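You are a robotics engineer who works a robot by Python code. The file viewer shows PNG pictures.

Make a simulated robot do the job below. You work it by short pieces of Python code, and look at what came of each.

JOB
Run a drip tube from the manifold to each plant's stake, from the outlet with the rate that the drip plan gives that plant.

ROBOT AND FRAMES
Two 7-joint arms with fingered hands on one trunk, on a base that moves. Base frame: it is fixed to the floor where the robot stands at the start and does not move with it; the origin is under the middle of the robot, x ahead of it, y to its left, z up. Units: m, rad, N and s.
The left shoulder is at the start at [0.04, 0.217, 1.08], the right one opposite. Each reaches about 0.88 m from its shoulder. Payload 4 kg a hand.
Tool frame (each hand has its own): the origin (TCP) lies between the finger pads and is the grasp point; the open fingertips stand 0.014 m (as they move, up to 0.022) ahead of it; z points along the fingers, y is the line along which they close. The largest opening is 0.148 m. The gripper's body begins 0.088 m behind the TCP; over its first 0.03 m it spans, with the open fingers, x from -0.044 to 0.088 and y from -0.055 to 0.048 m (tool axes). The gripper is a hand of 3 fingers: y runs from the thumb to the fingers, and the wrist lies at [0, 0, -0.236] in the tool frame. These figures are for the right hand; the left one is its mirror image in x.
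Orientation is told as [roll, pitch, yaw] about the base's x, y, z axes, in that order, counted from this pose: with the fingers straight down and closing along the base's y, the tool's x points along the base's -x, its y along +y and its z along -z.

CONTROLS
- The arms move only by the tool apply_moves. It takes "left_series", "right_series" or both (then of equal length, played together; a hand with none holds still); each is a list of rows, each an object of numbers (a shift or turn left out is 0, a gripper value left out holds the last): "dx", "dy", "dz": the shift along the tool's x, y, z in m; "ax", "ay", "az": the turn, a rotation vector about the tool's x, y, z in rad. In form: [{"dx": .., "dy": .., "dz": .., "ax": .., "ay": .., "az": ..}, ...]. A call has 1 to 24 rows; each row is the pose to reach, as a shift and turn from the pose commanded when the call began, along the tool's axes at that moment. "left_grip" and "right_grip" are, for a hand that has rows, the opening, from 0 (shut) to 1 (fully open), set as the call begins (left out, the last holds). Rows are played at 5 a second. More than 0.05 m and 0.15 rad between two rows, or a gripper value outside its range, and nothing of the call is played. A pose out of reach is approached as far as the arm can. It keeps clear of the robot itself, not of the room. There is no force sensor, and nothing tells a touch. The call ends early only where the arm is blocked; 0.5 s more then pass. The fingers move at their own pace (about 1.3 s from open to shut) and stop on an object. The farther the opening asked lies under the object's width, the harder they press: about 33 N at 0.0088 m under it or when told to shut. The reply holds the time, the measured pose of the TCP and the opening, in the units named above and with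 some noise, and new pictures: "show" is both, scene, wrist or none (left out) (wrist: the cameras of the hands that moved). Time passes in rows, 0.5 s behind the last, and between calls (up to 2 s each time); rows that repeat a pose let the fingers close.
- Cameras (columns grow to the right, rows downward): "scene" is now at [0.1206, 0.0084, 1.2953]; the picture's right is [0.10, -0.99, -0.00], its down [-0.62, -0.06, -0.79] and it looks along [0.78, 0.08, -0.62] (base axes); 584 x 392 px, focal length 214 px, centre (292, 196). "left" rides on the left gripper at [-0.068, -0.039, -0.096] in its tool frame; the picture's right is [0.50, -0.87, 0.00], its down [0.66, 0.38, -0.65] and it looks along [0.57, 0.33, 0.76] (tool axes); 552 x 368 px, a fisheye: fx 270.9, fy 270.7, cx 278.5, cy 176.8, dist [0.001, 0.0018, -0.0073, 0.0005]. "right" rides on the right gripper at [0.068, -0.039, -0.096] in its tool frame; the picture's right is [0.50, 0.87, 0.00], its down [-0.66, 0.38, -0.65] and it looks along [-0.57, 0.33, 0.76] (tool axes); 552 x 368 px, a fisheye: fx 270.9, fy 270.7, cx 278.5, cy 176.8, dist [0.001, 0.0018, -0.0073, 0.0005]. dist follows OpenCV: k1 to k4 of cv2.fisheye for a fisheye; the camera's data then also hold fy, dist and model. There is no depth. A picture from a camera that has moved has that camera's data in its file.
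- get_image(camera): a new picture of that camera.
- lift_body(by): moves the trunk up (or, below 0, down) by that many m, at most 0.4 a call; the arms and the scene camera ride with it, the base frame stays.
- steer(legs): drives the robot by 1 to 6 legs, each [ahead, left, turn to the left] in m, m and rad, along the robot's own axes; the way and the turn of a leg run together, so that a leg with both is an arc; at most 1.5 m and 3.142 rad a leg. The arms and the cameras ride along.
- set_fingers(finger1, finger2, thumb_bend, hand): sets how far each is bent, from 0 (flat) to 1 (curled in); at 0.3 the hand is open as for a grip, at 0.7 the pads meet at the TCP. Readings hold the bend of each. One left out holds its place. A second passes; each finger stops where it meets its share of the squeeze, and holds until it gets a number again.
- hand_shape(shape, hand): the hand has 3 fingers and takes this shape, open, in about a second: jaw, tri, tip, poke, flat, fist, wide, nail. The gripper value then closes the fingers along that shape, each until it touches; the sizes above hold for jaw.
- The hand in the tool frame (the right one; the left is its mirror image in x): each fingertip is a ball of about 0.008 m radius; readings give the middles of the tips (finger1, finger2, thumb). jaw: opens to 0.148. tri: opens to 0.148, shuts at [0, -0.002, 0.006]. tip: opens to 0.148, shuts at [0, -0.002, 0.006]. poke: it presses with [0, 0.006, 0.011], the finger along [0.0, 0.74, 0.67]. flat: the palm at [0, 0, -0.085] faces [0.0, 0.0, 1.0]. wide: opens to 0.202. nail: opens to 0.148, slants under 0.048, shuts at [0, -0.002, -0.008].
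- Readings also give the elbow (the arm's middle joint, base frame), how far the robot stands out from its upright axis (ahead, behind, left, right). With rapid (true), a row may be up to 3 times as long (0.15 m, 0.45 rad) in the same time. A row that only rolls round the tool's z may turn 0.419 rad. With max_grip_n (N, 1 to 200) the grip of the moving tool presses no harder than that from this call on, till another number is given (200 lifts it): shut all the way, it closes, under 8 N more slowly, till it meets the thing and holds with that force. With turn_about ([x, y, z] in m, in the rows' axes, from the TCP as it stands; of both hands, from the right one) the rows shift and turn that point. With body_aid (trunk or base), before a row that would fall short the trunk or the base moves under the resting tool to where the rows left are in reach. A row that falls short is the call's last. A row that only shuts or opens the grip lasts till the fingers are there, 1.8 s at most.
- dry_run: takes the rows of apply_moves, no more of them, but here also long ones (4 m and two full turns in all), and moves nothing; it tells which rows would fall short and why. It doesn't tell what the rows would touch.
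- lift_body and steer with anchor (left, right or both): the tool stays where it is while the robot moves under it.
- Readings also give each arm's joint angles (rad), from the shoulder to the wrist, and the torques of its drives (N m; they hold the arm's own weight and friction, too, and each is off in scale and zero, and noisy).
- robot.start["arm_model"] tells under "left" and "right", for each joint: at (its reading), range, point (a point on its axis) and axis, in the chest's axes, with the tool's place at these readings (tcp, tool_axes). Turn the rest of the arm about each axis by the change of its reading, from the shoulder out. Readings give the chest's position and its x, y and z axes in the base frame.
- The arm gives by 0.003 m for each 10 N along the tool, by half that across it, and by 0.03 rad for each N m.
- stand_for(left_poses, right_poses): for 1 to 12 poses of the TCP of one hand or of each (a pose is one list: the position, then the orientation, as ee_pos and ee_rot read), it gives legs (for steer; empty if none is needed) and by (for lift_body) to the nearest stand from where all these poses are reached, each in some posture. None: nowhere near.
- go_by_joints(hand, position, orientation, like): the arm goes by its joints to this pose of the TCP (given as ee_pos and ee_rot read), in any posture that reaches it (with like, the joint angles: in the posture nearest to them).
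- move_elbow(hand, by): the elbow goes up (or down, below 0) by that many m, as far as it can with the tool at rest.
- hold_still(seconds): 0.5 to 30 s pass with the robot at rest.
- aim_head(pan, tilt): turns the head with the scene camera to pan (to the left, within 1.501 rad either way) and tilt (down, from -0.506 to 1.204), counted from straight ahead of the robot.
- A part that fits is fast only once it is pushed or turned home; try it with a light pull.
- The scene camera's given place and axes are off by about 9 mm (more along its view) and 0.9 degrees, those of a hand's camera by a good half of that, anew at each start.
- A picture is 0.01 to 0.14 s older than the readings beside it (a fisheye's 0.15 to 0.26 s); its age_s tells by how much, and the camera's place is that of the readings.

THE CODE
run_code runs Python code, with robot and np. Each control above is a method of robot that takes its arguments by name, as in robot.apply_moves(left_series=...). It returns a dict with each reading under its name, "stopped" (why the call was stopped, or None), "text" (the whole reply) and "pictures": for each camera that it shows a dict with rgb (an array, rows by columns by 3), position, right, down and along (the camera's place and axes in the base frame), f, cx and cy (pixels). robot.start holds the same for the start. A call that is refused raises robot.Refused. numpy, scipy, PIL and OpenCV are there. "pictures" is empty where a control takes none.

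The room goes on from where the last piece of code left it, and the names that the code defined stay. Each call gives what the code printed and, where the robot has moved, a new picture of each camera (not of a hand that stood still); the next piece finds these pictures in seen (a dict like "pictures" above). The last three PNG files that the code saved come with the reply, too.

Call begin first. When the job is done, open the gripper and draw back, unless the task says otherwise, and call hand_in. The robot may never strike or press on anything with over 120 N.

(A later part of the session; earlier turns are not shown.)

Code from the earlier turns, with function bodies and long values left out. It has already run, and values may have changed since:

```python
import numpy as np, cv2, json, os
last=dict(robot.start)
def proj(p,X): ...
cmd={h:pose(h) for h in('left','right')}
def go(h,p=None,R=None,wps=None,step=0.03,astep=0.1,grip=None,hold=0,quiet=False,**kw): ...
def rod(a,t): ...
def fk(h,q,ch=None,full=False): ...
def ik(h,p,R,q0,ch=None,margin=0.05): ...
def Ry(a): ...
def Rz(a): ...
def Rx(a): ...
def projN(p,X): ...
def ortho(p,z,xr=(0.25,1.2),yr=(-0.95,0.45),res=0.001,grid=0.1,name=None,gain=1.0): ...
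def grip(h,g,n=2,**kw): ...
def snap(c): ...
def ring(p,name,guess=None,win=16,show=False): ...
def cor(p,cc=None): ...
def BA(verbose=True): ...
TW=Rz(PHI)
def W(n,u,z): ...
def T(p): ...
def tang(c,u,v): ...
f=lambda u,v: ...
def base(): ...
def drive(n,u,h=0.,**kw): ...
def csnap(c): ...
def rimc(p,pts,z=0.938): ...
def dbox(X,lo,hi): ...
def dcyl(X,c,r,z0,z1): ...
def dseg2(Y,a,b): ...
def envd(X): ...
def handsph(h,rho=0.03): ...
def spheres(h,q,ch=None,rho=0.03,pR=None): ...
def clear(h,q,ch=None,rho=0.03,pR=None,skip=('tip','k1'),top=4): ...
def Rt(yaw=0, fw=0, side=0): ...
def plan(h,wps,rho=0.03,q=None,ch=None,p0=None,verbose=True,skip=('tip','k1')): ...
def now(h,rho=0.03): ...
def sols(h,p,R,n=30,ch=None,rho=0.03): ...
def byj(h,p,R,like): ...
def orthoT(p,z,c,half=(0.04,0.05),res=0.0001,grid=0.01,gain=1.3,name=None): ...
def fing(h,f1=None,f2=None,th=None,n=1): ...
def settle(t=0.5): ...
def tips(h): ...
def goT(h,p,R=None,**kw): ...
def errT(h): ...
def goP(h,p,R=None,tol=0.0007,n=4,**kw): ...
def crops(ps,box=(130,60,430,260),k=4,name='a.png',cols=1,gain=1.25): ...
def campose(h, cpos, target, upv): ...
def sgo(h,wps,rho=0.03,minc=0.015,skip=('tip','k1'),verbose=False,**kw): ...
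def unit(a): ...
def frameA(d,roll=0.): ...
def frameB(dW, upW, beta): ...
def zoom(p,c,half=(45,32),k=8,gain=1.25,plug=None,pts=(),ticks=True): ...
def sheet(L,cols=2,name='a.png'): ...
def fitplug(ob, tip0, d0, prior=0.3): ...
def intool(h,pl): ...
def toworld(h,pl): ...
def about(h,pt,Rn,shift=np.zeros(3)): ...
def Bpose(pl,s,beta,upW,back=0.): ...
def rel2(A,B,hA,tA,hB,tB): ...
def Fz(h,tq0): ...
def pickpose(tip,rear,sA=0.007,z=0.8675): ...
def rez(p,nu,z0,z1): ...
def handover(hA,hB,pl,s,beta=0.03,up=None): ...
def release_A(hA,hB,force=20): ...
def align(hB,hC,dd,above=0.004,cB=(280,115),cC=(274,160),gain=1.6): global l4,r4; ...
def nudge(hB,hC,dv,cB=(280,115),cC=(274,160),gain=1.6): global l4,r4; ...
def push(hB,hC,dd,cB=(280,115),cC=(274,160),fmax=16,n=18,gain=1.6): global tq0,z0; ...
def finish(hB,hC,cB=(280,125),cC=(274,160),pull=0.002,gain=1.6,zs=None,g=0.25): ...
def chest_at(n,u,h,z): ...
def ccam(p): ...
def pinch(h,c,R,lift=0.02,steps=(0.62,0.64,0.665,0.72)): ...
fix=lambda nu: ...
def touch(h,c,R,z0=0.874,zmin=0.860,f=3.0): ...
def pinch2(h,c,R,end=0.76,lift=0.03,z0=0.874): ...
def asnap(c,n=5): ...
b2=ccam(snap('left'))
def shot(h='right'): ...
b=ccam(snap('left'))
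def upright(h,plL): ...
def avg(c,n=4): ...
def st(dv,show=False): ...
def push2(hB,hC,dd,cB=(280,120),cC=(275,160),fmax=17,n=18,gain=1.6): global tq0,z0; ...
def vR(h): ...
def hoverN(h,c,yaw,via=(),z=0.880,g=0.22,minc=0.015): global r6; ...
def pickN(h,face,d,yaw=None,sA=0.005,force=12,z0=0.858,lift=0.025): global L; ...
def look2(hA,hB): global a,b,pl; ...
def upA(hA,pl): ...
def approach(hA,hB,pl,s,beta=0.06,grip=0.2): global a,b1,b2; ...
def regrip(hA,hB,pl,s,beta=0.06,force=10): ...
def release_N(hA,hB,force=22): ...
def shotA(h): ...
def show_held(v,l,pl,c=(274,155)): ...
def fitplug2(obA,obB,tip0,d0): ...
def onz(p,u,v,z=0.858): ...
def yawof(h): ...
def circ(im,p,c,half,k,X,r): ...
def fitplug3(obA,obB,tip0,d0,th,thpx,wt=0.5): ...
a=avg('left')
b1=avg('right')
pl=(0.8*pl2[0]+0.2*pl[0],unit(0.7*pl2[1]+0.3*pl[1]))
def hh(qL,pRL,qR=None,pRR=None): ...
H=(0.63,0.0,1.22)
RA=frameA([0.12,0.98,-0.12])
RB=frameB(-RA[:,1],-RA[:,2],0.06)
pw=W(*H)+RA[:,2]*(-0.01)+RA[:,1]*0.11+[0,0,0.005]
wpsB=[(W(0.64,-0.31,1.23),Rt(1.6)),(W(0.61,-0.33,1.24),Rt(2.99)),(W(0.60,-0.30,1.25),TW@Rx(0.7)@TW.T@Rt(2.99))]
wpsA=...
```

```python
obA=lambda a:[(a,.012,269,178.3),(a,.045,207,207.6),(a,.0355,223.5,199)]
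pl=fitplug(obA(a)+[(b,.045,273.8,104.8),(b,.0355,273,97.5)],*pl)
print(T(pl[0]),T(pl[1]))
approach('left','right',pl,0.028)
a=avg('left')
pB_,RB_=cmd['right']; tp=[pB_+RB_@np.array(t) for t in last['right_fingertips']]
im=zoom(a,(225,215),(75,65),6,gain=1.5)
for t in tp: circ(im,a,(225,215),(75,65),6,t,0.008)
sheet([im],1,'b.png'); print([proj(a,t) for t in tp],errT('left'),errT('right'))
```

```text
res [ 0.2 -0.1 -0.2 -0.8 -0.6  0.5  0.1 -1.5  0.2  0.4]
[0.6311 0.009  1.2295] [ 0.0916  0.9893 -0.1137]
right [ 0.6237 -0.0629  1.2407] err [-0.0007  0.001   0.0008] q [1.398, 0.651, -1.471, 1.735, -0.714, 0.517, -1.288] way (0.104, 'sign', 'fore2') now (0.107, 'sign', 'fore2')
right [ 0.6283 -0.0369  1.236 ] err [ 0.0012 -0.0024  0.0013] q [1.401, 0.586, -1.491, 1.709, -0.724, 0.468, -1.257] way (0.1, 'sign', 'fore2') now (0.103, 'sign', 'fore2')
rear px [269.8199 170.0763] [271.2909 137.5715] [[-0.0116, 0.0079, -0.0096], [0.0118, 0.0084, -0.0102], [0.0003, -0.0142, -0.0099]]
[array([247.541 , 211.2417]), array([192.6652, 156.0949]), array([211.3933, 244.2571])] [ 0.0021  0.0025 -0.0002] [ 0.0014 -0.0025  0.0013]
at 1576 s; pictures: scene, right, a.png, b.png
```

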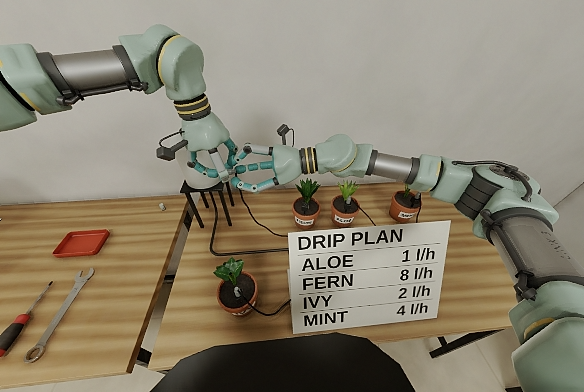

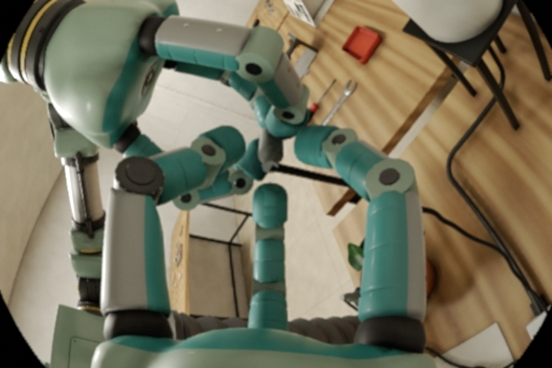

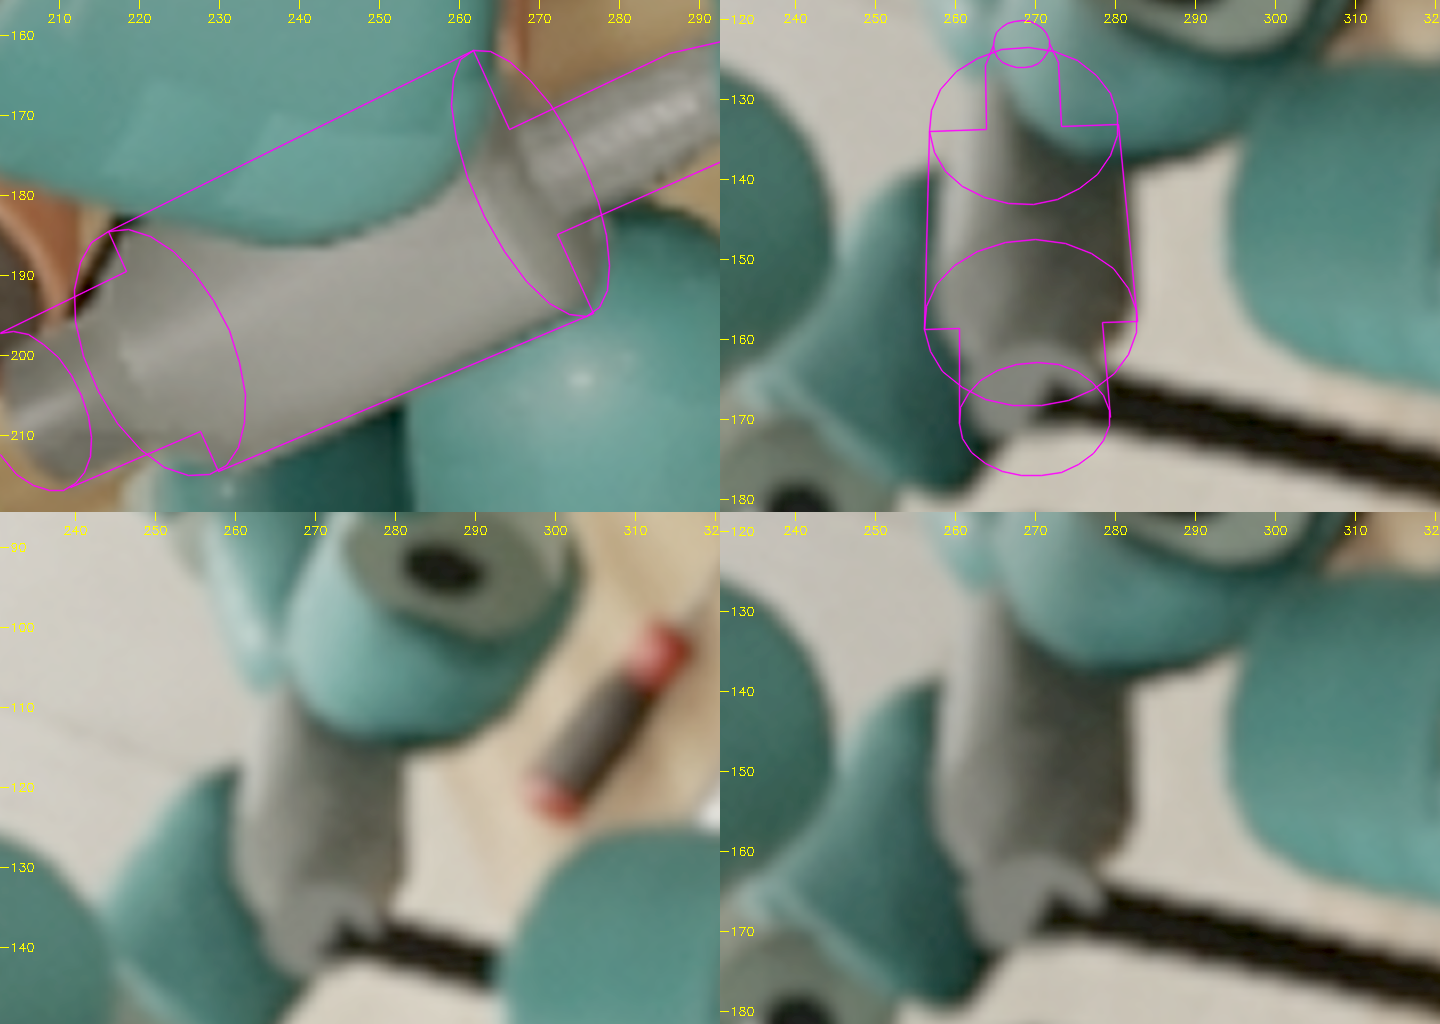

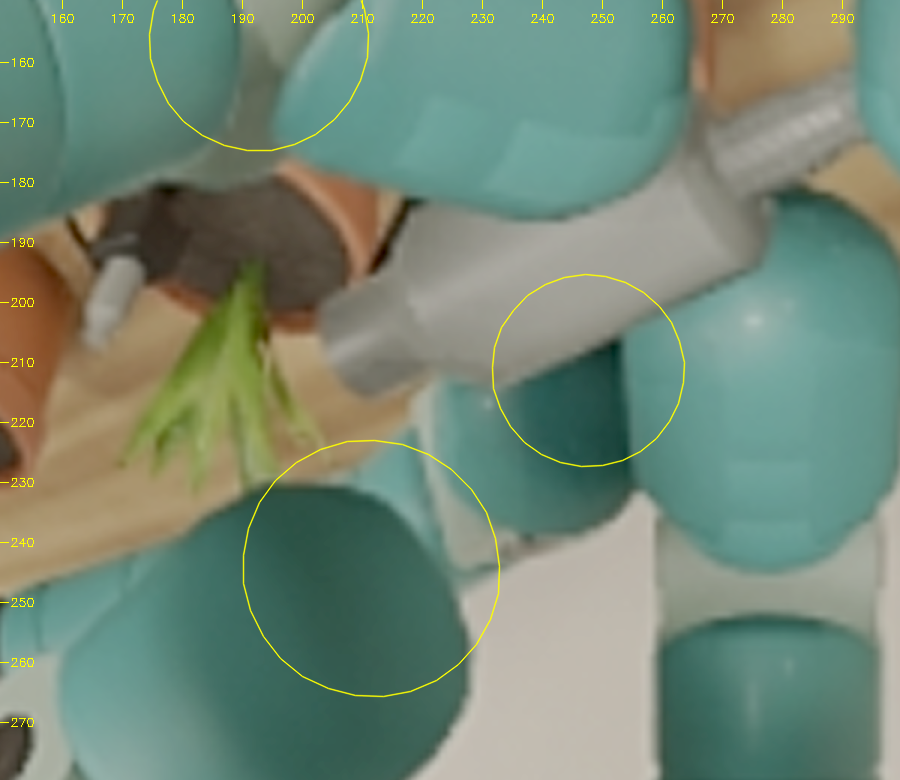

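```python
pl2=fitplug3(obA(a),[(b1,.045,270,167),(b1,.0355,269.8,153.7)],*pl,tp[2],np.array([201,254.5]))
print(T(pl2[0]),T(pl2[1]))
pB,RB_=Bpose(pl2,0.02,0.06,upA('left',pl2)); print(cmd['right'][1].T@(pB-cmd['right'][0]))
sheet([zoom(b1,(276,150),(45,32),8,gain=1.7,plug=pl2),zoom(b2,(276,120),(45,32),8,gain=1.7,plug=pl2)])
```

```text
res [ 0.3 -0.1 -0.2 -0.6 -0.6  0.6  0.3 -1.2 -0.   0.9  0.7 -0. ] off [ 0.0012 -0.0058  0.0025]
[0.6296 0.0151 1.2273] [ 0.0883  0.9898 -0.112 ]
[-0.0019  0.0007  0.0142]
at 1576 s; pictures: a.png
```

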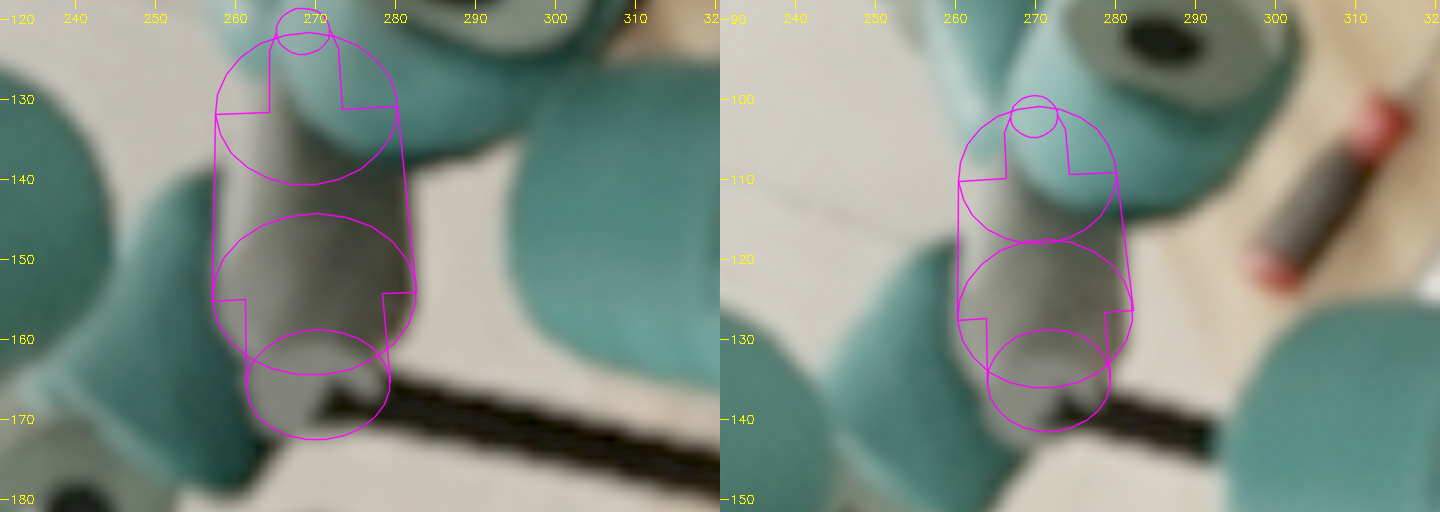

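```python
pl=pl2
pB,RB_=Bpose(pl,0.021,0.06,upA('left',pl))
sgo('right',[(pB,RB_)],step=0.005); settle()
a=avg('left'); b1=avg('right')
pB_,RB_=cmd['right']; tp=[pB_+RB_@np.array(t) for t in last['right_fingertips']]
offv=W(0.0012,-0.0058,0.0025)
im=zoom(a,(235,215),(60,48),6,gain=1.5)
for t in tp: circ(im,a,(235,215),(60,48),6,t+offv,0.008)
sheet([im,zoom(b1,(272,160),(45,36),8,gain=1.7,plug=pl)]); print([proj(a,t+offv) for t in tp],errT('left'),errT('right'))
```

```text
right [ 0.6282 -0.0236  1.2326] err [ 0.0018 -0.0021  0.0009] q [1.417, 0.559, -1.515, 1.702, -0.7, 0.433, -1.255] way (0.096, 'sign', 'elbow') now (0.102, 'sign', 'elbow')
[array([259.3552, 206.4863]), array([204.2047, 148.8752]), array([225.5075, 239.5074])] [0.0023 0.0025 0.0009] [ 0.0015 -0.002   0.0007]
at 1578 s; pictures: scene, right, a.png
```

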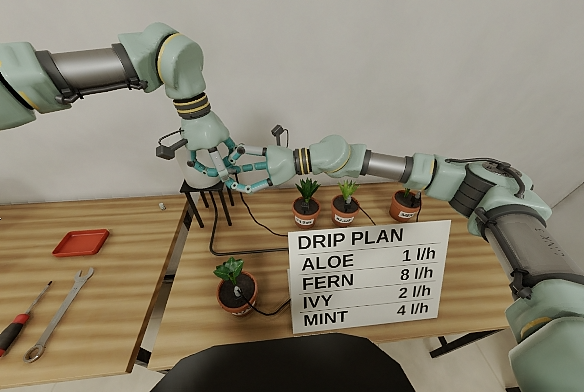

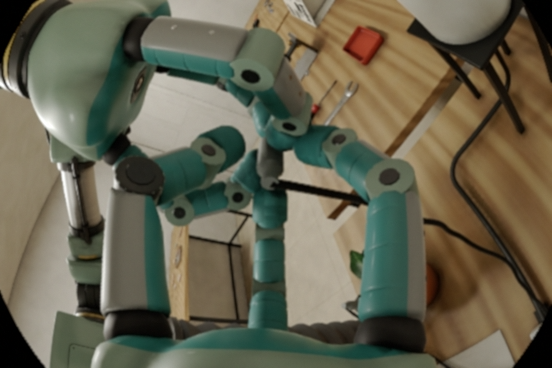

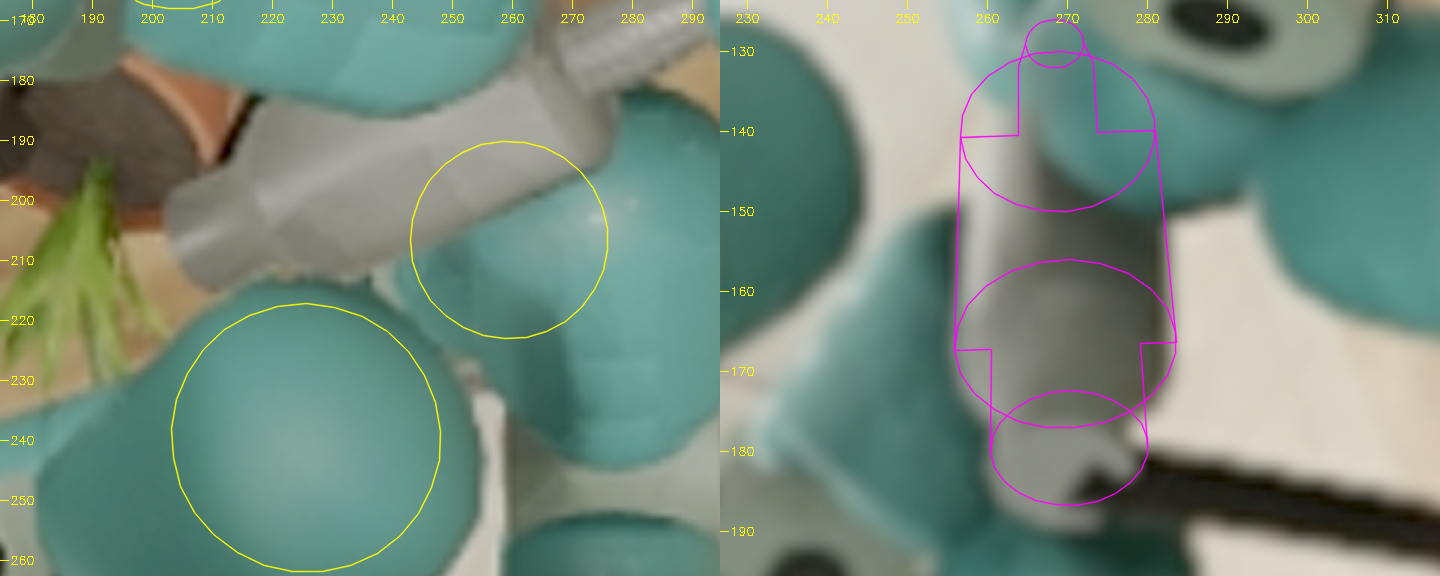

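```python
regrip('left','right',pl,0.0213)
```

```text
shift in tool [-0.      0.     -0.0003]
right [ 0.6255 -0.0221  1.2314] err [-0.0008 -0.0003 -0.0004] q [1.415, 0.559, -1.518, 1.707, -0.702, 0.429, -1.251] way (0.097, 'sign', 'elbow') now (0.102, 'sign', 'elbow')
[[0.0109, 0.0066, 0.004], [-0.0092, 0.0065, 0.0029], [0.0005, -0.0131, 0.0033]] 0.0166 [[-0.013, 0.0079, -0.0099], [0.0118, 0.0084, -0.0102], [0.0003, -0.0142, -0.0099]]
at 1585 s; pictures: scene, right, a.png
```

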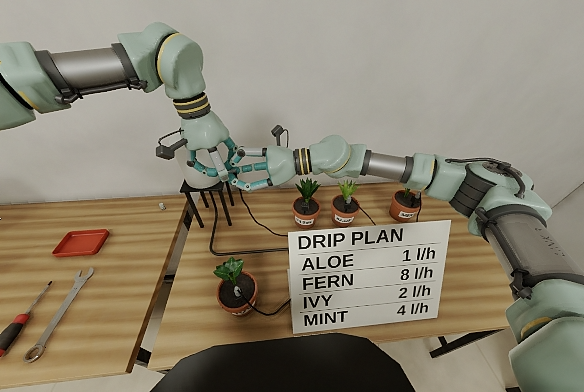

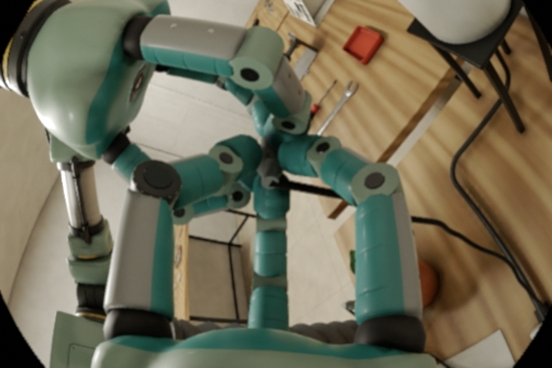

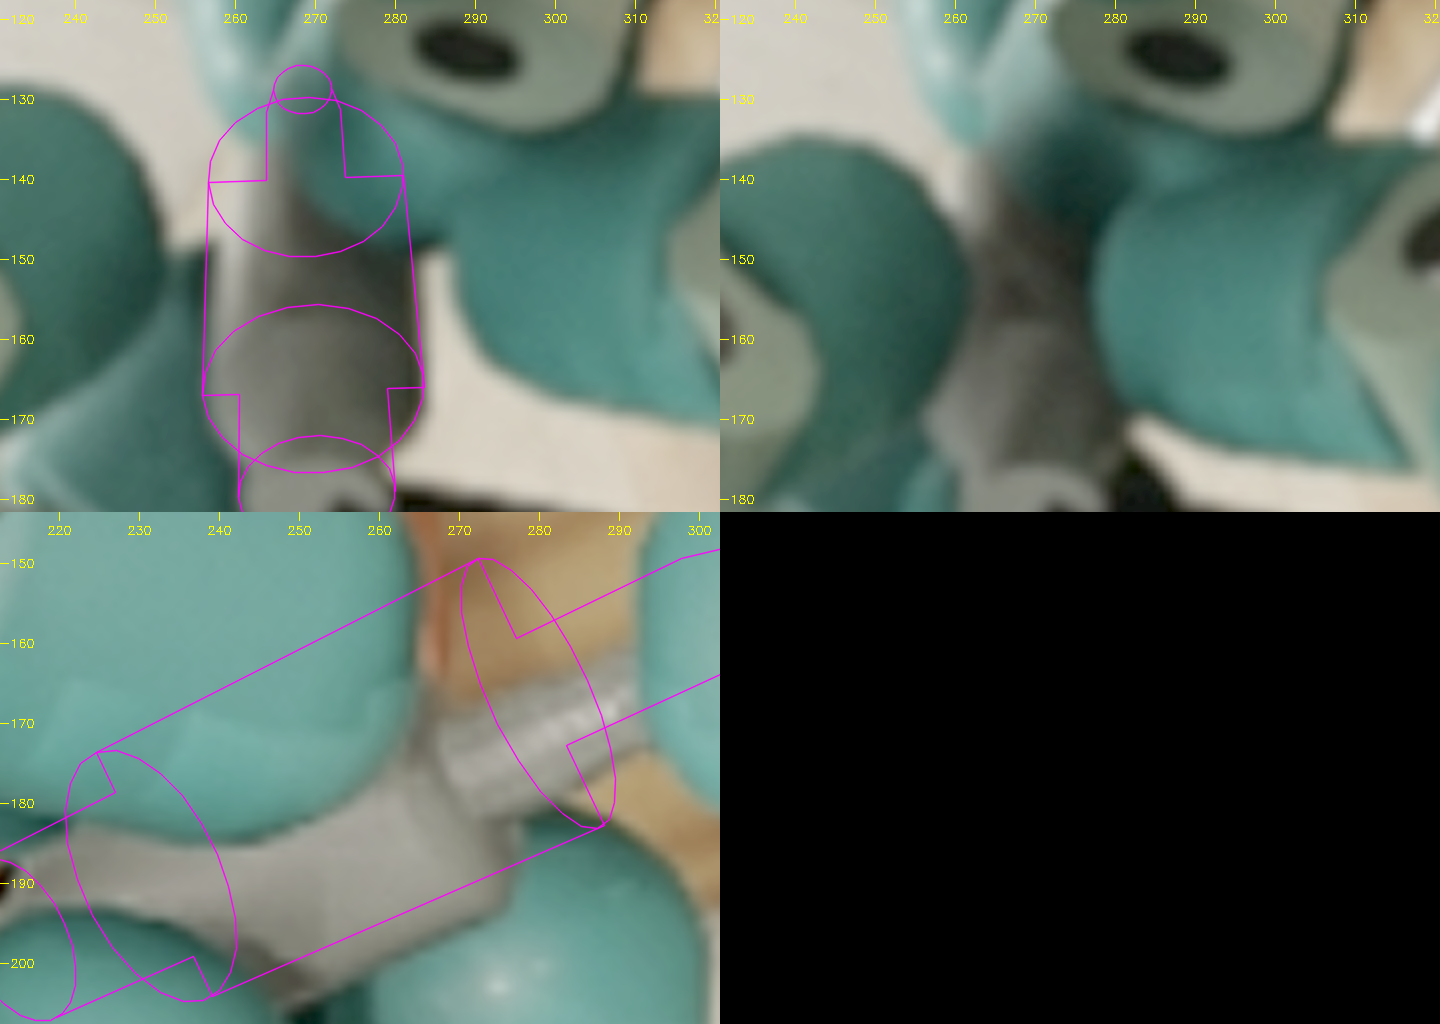

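```python
print(last['right_bend'],last['right_shape'])
go('right',quiet=True,grip=0.0,hold=4,max_grip_n=22); settle(1)
print(last['right_fingertips'],last['right_gripper_width'],last['right_bend'],last['left_fingertips'],errT('left'),errT('right'))
a=avg('left'); b1=avg('right')
sheet([zoom(a,(235,205),(60,48),6,gain=1.5),zoom(b1,(270,165),(60,48),6,gain=1.7)])
```

```text
[0.68, 0.7, 0.66] jaw
[[0.0109, 0.0066, 0.004], [-0.0077, 0.0047, 0.0027], [0.0005, -0.0131, 0.0033]] 0.0171 [0.68, 0.7, 0.66] [[-0.0126, 0.0088, -0.0096], [0.0118, 0.0084, -0.0102], [0.0003, -0.0142, -0.0099]] [ 0.0025  0.0023 -0.0005] [ 0.0006 -0.0016 -0.0018]
at 1587 s; pictures: scene, a.png
```

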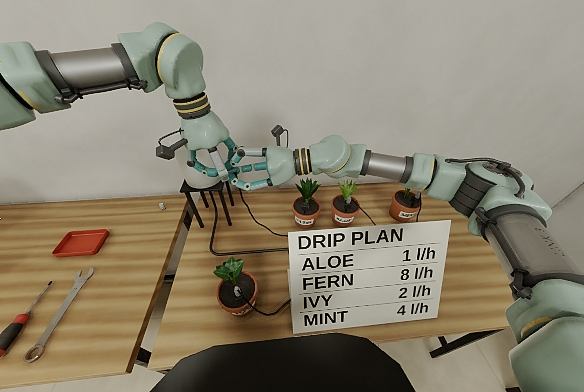

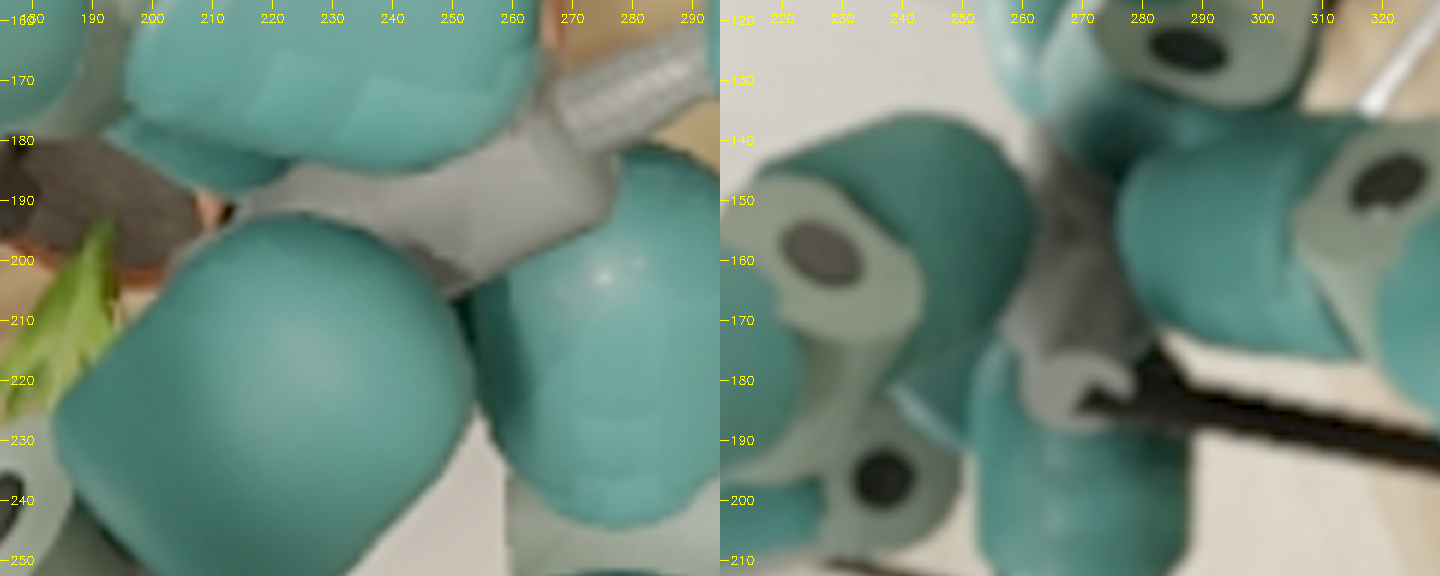

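```python
go('right',quiet=True,grip=0.2,hold=4,max_grip_n=10); settle(); print(last['right_fingertips'],last['right_gripper_width'],last['left_fingertips'])
regrip('left','right',pl,0.0218); print(last['right_bend'])
```

```text
[[0.0186, 0.0105, 0.005], [-0.0203, 0.0116, 0.0062], [0.0001, -0.0223, 0.0062]] 0.0303 [[-0.0126, 0.0088, -0.0096], [0.0119, 0.0074, -0.0094], [0.0003, -0.0142, -0.0099]]
shift in tool [-0.      0.     -0.0005]
right [ 0.6267 -0.0234  1.2304] err [ 0.0004 -0.0011 -0.0014] q [1.417, 0.559, -1.517, 1.705, -0.702, 0.431, -1.251] way (0.097, 'sign', 'elbow') now (0.102, 'sign', 'elbow')
[[0.0123, 0.0071, 0.0045], [-0.0099, 0.0062, 0.0036], [-0.0001, -0.0129, 0.0046]] 0.0178 [[-0.0136, 0.0082, -0.0099], [0.0116, 0.0087, -0.0103], [0.0003, -0.0142, -0.0099]]
[0.68, 0.69, 0.66]
at 1596 s; pictures: scene, a.png
```

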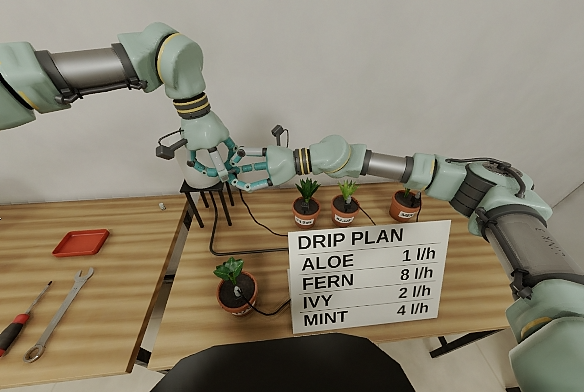

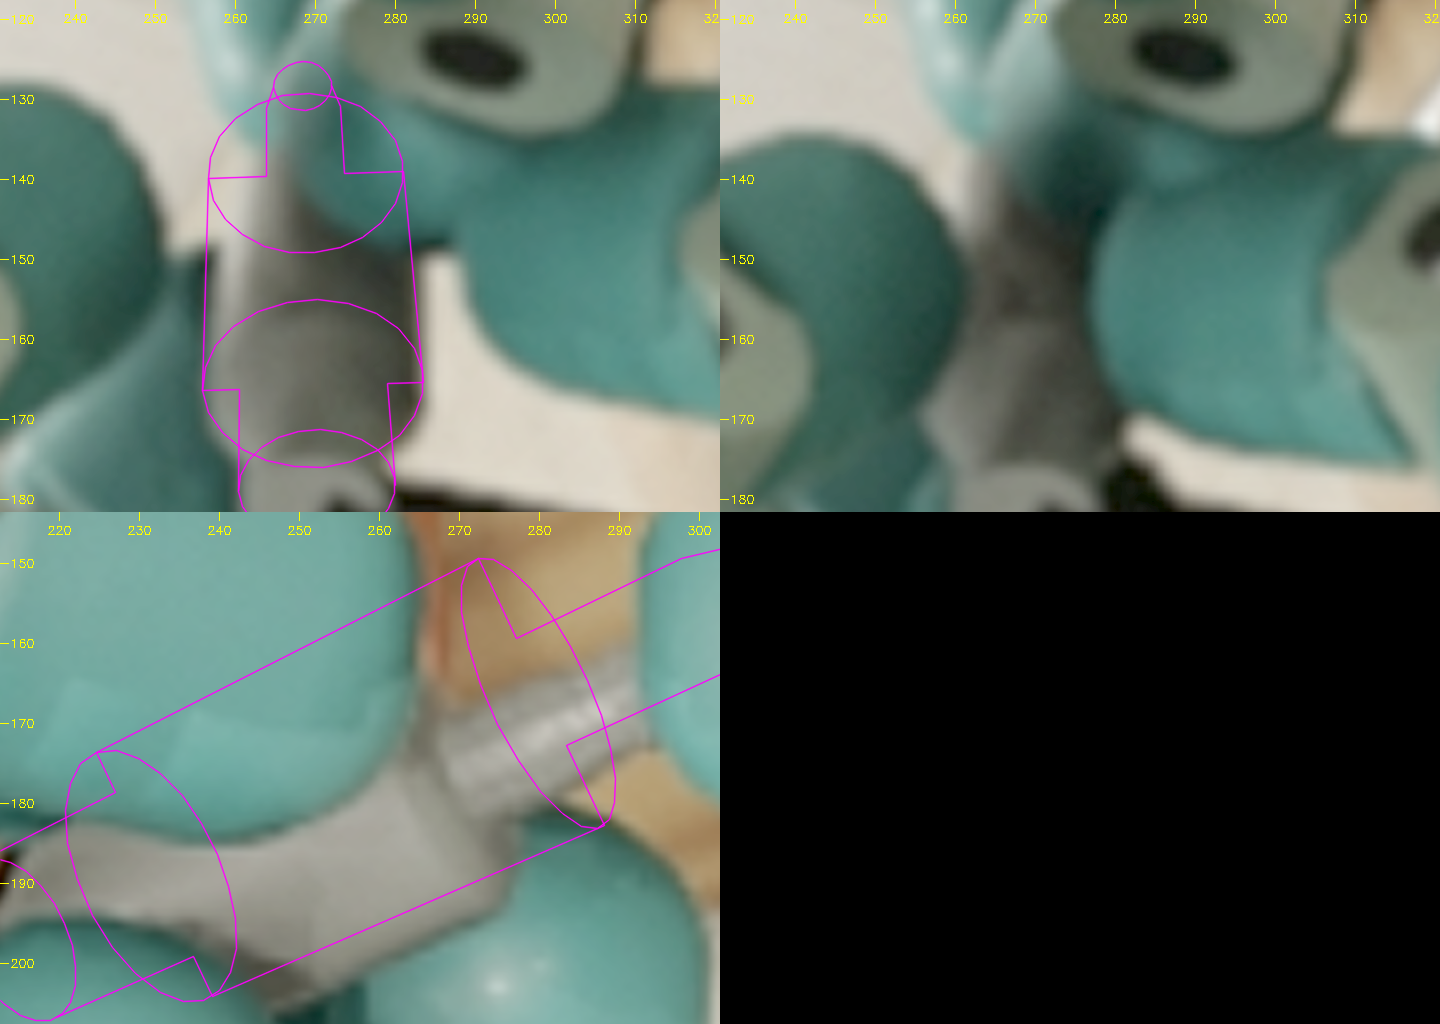

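```python
go('right',quiet=True,grip=0.2,hold=4,max_grip_n=10); settle()
pB,RB_=Bpose(pl,0.024,0.06,upA('left',pl))
sgo('right',[(pB-RB_[:,2]*0.004,RB_)],step=0.004)
sgo('right',[(pB,RB_)],step=0.002); settle()
for g in (0.15,0.11,0.08,0.0):
    go('right',quiet=True,grip=g,hold=3 if g else 6); settle(); print(g,last['right_fingertips'],last['right_gripper_width'],last['right_bend'])
print(last['left_fingertips'])
a=avg('left'); b1=avg('right')
sheet([zoom(a,(235,205),(60,48),6,gain=1.5),zoom(b1,(270,165),(60,48),6,gain=1.7)])
```

```text
right [ 0.6261 -0.0294  1.2353] err [ 0.0004 -0.001   0.0026] q [1.417, 0.572, -1.511, 1.712, -0.702, 0.442, -1.255] way (0.099, 'sign', 'fore2') now (0.103, 'sign', 'elbow')
right [ 0.6246 -0.0254  1.2321] err [-0.0015 -0.0009  0.    ] q [1.415, 0.565, -1.515, 1.712, -0.703, 0.431, -1.25] way (0.098, 'sign', 'elbow') now (0.102, 'sign', 'elbow')
0.15 [[0.0169, 0.0103, 0.0059], [-0.0164, 0.0086, 0.0054], [-0.0003, -0.0192, 0.0063]] 0.0225 [0.64, 0.64, 0.64]
0.11 [[0.0135, 0.0074, 0.0042], [-0.0088, 0.0066, 0.0028], [-0.001, -0.0141, 0.004]] 0.0184 [0.67, 0.7, 0.65]
0.08 [[0.0128, 0.0068, 0.0039], [-0.0096, 0.0044, 0.0032], [-0.0003, -0.0139, 0.0048]] 0.0167 [0.67, 0.7, 0.66]
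0.0 [[0.0128, 0.0068, 0.0039], [-0.0096, 0.0044, 0.0032], [-0.0003, -0.0139, 0.0048]] 0.0167 [0.67, 0.7, 0.66]
[[-0.0137, 0.0081, -0.0097], [0.0116, 0.0087, -0.0103], [0.0003, -0.0142, -0.0099]]
at 1609 s; pictures: scene, a.png
```

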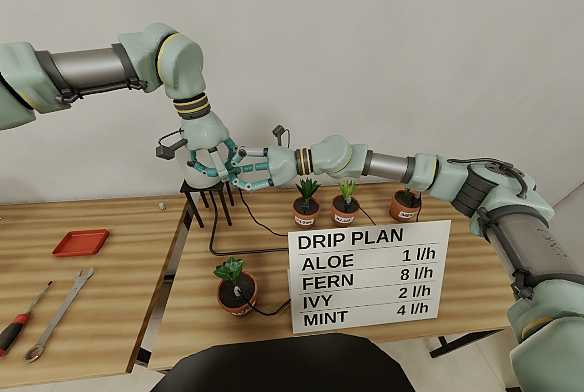

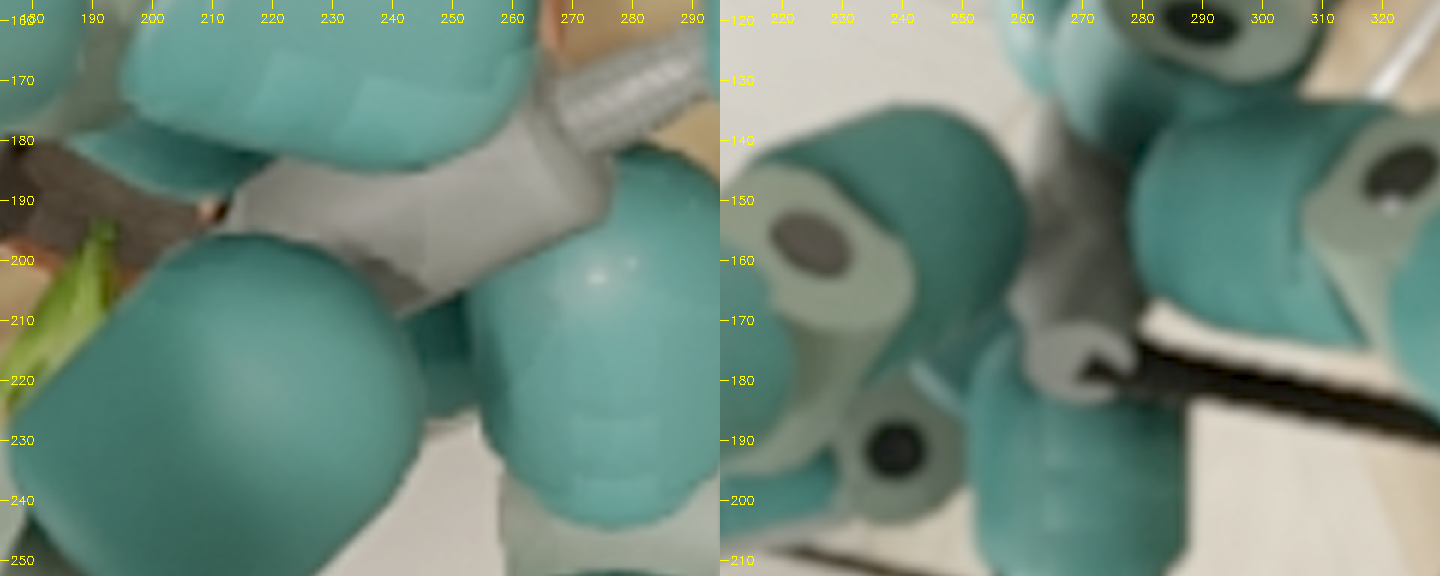

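```python
go('right',quiet=True,grip=0.2,hold=4,max_grip_n=10); settle()
RBc=cmd['right'][1]
pl=(pl[0]+RBc[:,0]*0.0022+RBc[:,1]*0.0,pl[1])
pB,RB_=Bpose(pl,0.0218,0.06,upA('left',pl))
sgo('right',[(pB,RB_)],step=0.002); settle()
for g in (0.15,0.125,0.0):
    go('right',quiet=True,grip=g,hold=3 if g else 6); settle(); print(g,last['right_fingertips'],last['right_gripper_width'],last['right_bend'],errT('right'))
    if g==0.125: b5=avg('right')
print(last['left_fingertips'])
a=avg('left'); b1=avg('right')
sheet([zoom(a,(235,205),(60,48),6,gain=1.5),zoom(b1,(270,165),(60,48),6,gain=1.7),zoom(b5,(270,165),(60,48),6,gain=1.7)])
```

```text
right [ 0.6278 -0.023   1.2325] err [-0.0007 -0.0005  0.0007] q [1.414, 0.559, -1.513, 1.698, -0.703, 0.44, -1.255] way (0.097, 'sign', 'elbow') now (0.101, 'sign', 'elbow')
0.15 [[0.0158, 0.0086, 0.0052], [-0.0165, 0.0093, 0.0058], [0.0003, -0.0188, 0.0063]] 0.0218 [0.64, 0.64, 0.64] [-0.0007 -0.0007  0.0006]
0.125 [[0.0148, 0.0086, 0.0059], [-0.0146, 0.0093, 0.0061], [-0.0002, -0.017, 0.0059]] 0.018 [0.65, 0.65, 0.65] [-0.0007 -0.0008  0.0004]
0.0 [[0.0101, 0.0067, 0.0079], [-0.0079, 0.0061, 0.0061], [0.0002, -0.014, 0.0057]] 0.0077 [0.67, 0.69, 0.66] [ 0.0012 -0.002   0.0004]
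[[-0.0128, 0.0085, -0.0095], [0.0123, 0.007, -0.0103], [-0.0002, -0.014, -0.0099]]
at 1619 s; pictures: scene, right, a.png
```

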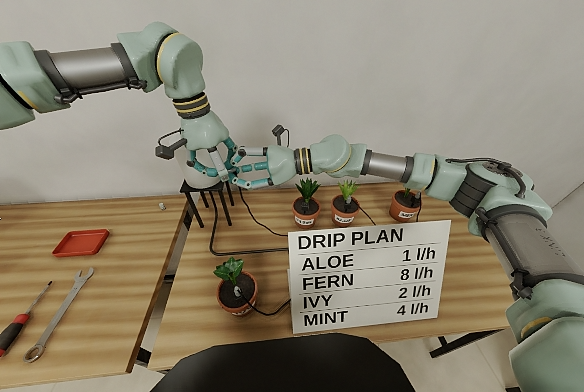

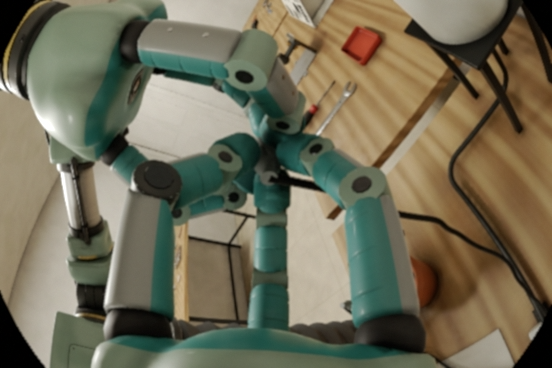

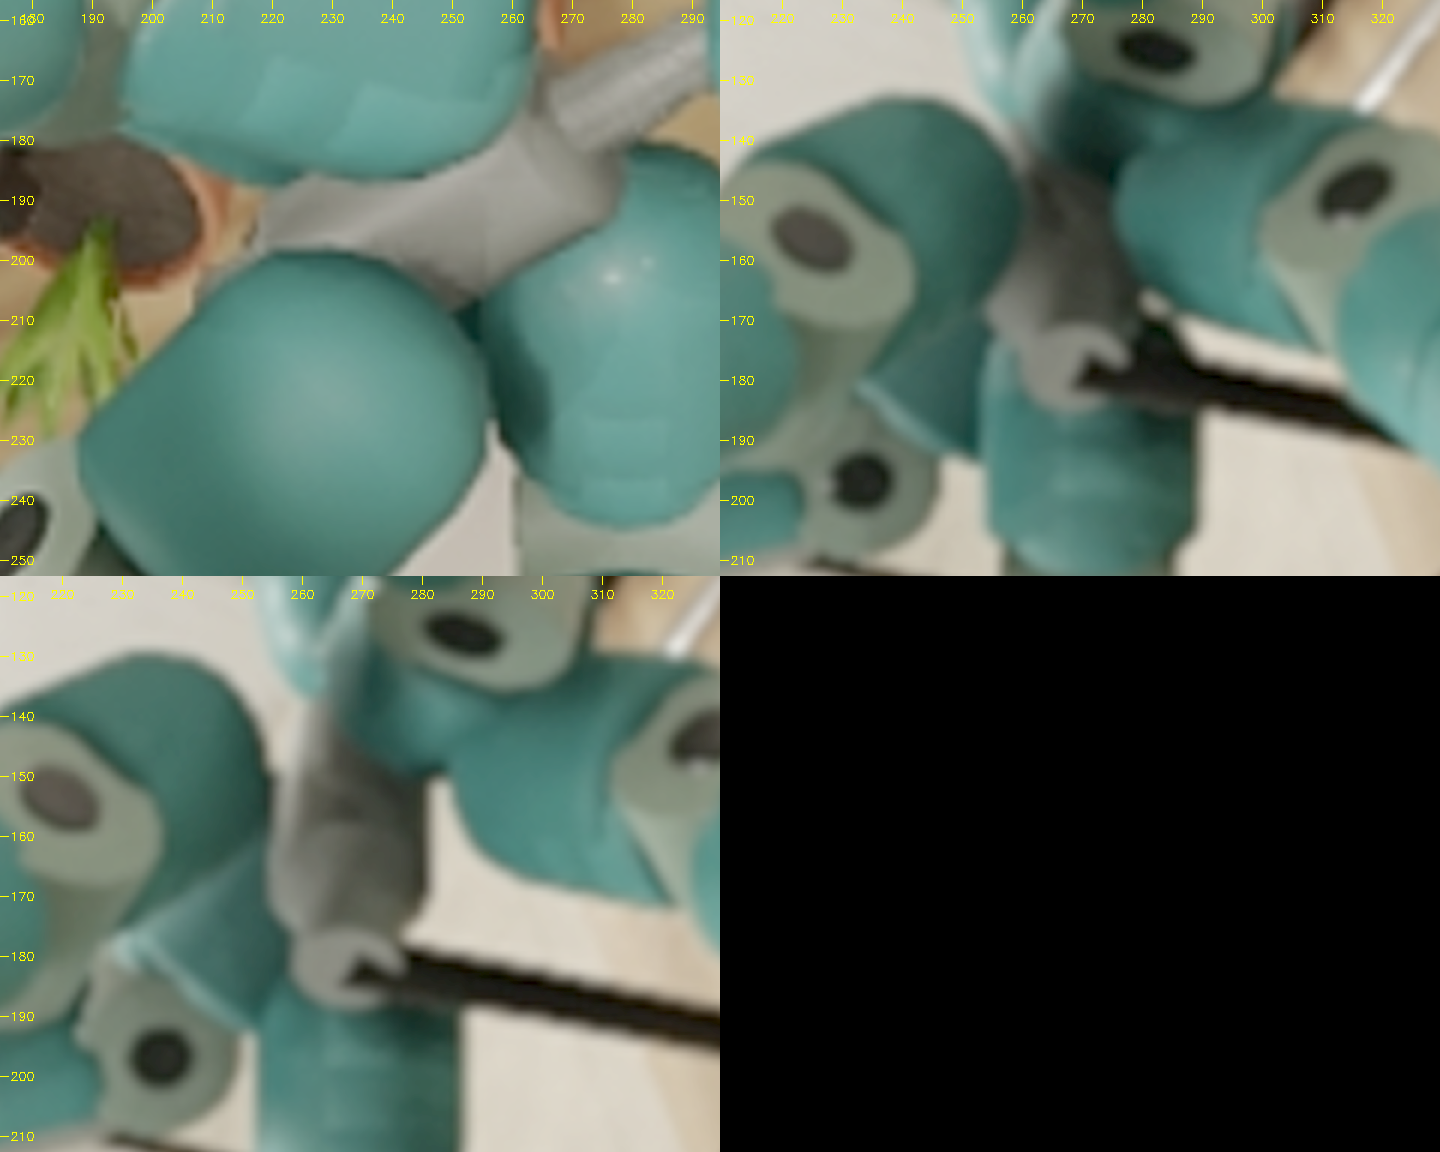

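```python
go('right',quiet=True,grip=0.17,hold=4,max_grip_n=10); settle()
RBc=cmd['right'][1]
pl=(pl[0]-RBc[:,1]*0.0011-RBc[:,0]*0.0002,pl[1])
pB,RB_=Bpose(pl,0.0218,0.06,upA('left',pl))
sgo('right',[(pB,RB_)],step=0.002); settle()
for g in (0.12,0.0):
    go('right',quiet=True,grip=g,hold=3 if g else 6); settle(); print(g,last['right_fingertips'],last['right_gripper_width'],last['right_bend'],errT('right'))
    if g: b5=avg('right')
print(last['left_fingertips'])
a=avg('left'); b1=avg('right')
sheet([zoom(a,(235,205),(60,48),6,gain=1.5),zoom(b1,(270,165),(60,48),6,gain=1.7),zoom(b5,(270,165),(60,48),6,gain=1.7)])
```

```text
right [ 0.6295 -0.0224  1.2335] err [ 0.0013 -0.0002  0.0006] q [1.417, 0.555, -1.513, 1.696, -0.703, 0.438, -1.251] way (0.097, 'sign', 'elbow') now (0.102, 'sign', 'elbow')
0.12 [[0.0158, 0.009, 0.0065], [-0.0163, 0.009, 0.0067], [-0.0003, -0.0169, 0.0061]] 0.0187 [0.64, 0.64, 0.65] [-0.0001 -0.0011 -0.0001]
0.0 [[0.012, 0.0066, 0.008], [-0.01, 0.0073, 0.008], [-0.0003, -0.0138, 0.0048]] 0.0078 [0.66, 0.67, 0.66] [ 0.0007 -0.002   0.0011]
[[-0.0131, 0.008, -0.0111], [0.0114, 0.007, -0.0096], [-0.0002, -0.014, -0.0099]]
at 1628 s; pictures: scene, a.png
```

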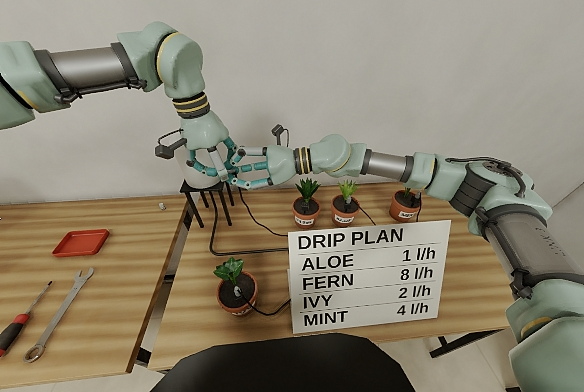

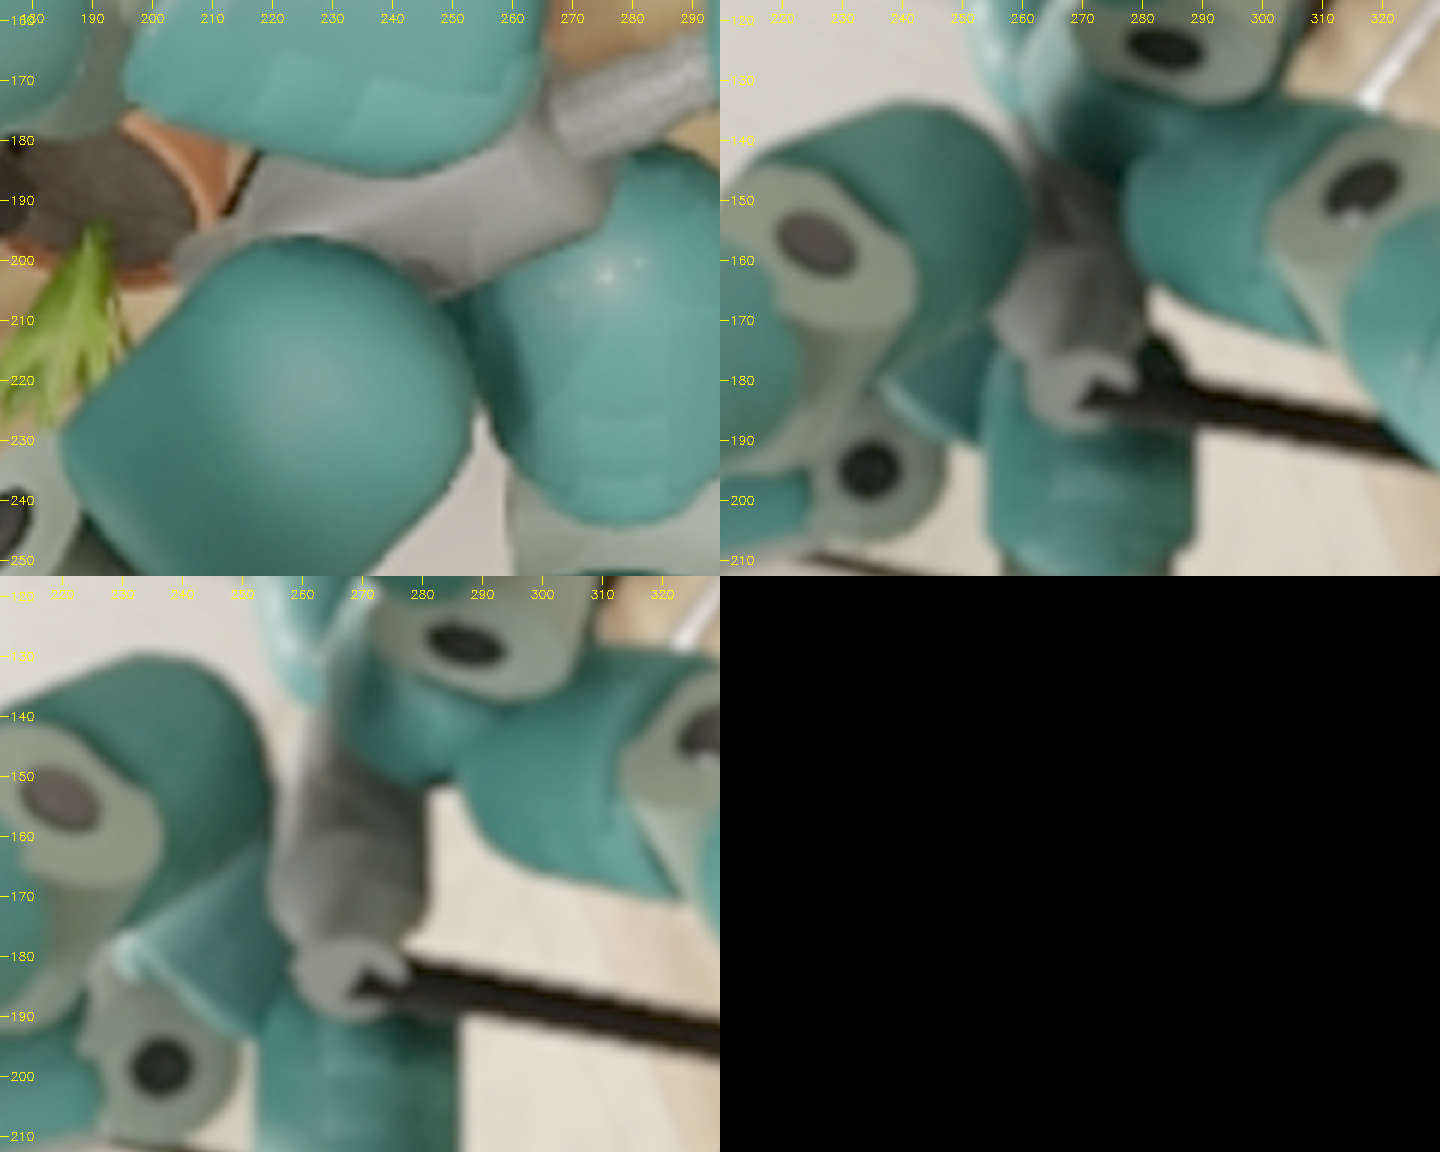

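```python
go('right',quiet=True,grip=0.19,hold=4,max_grip_n=10); settle()
RBc=cmd['right'][1]
pl=(pl[0]-RBc[:,1]*0.0012-RBc[:,0]*0.0005,pl[1])
pB,RB_=Bpose(pl,0.0218,0.06,upA('left',pl))
sgo('right',[(pB-RB_[:,1]*0.002-RB_[:,2]*0.003,RB_),(pB,RB_)],step=0.002); settle()
go('right',quiet=True,grip=0.14,hold=3); settle(); print(last['right_fingertips'],errT('right'))
a=avg('left'); b5=avg('right')
sheet([zoom(a,(235,205),(60,48),6,gain=1.5),zoom(b5,(270,165),(60,48),6,gain=1.7)])
```

```text
right [ 0.6276 -0.0244  1.2347] err [-0.0002 -0.0024  0.0006] q [1.419, 0.559, -1.511, 1.7, -0.705, 0.44, -1.25] way (0.098, 'sign', 'elbow') now (0.103, 'sign', 'elbow')
[[0.0168, 0.0097, 0.0056], [-0.0175, 0.0098, 0.0056], [-0.0004, -0.0179, 0.0062]] [-0.0003 -0.0012  0.0005]
at 1635 s; pictures: scene, right, a.png
```

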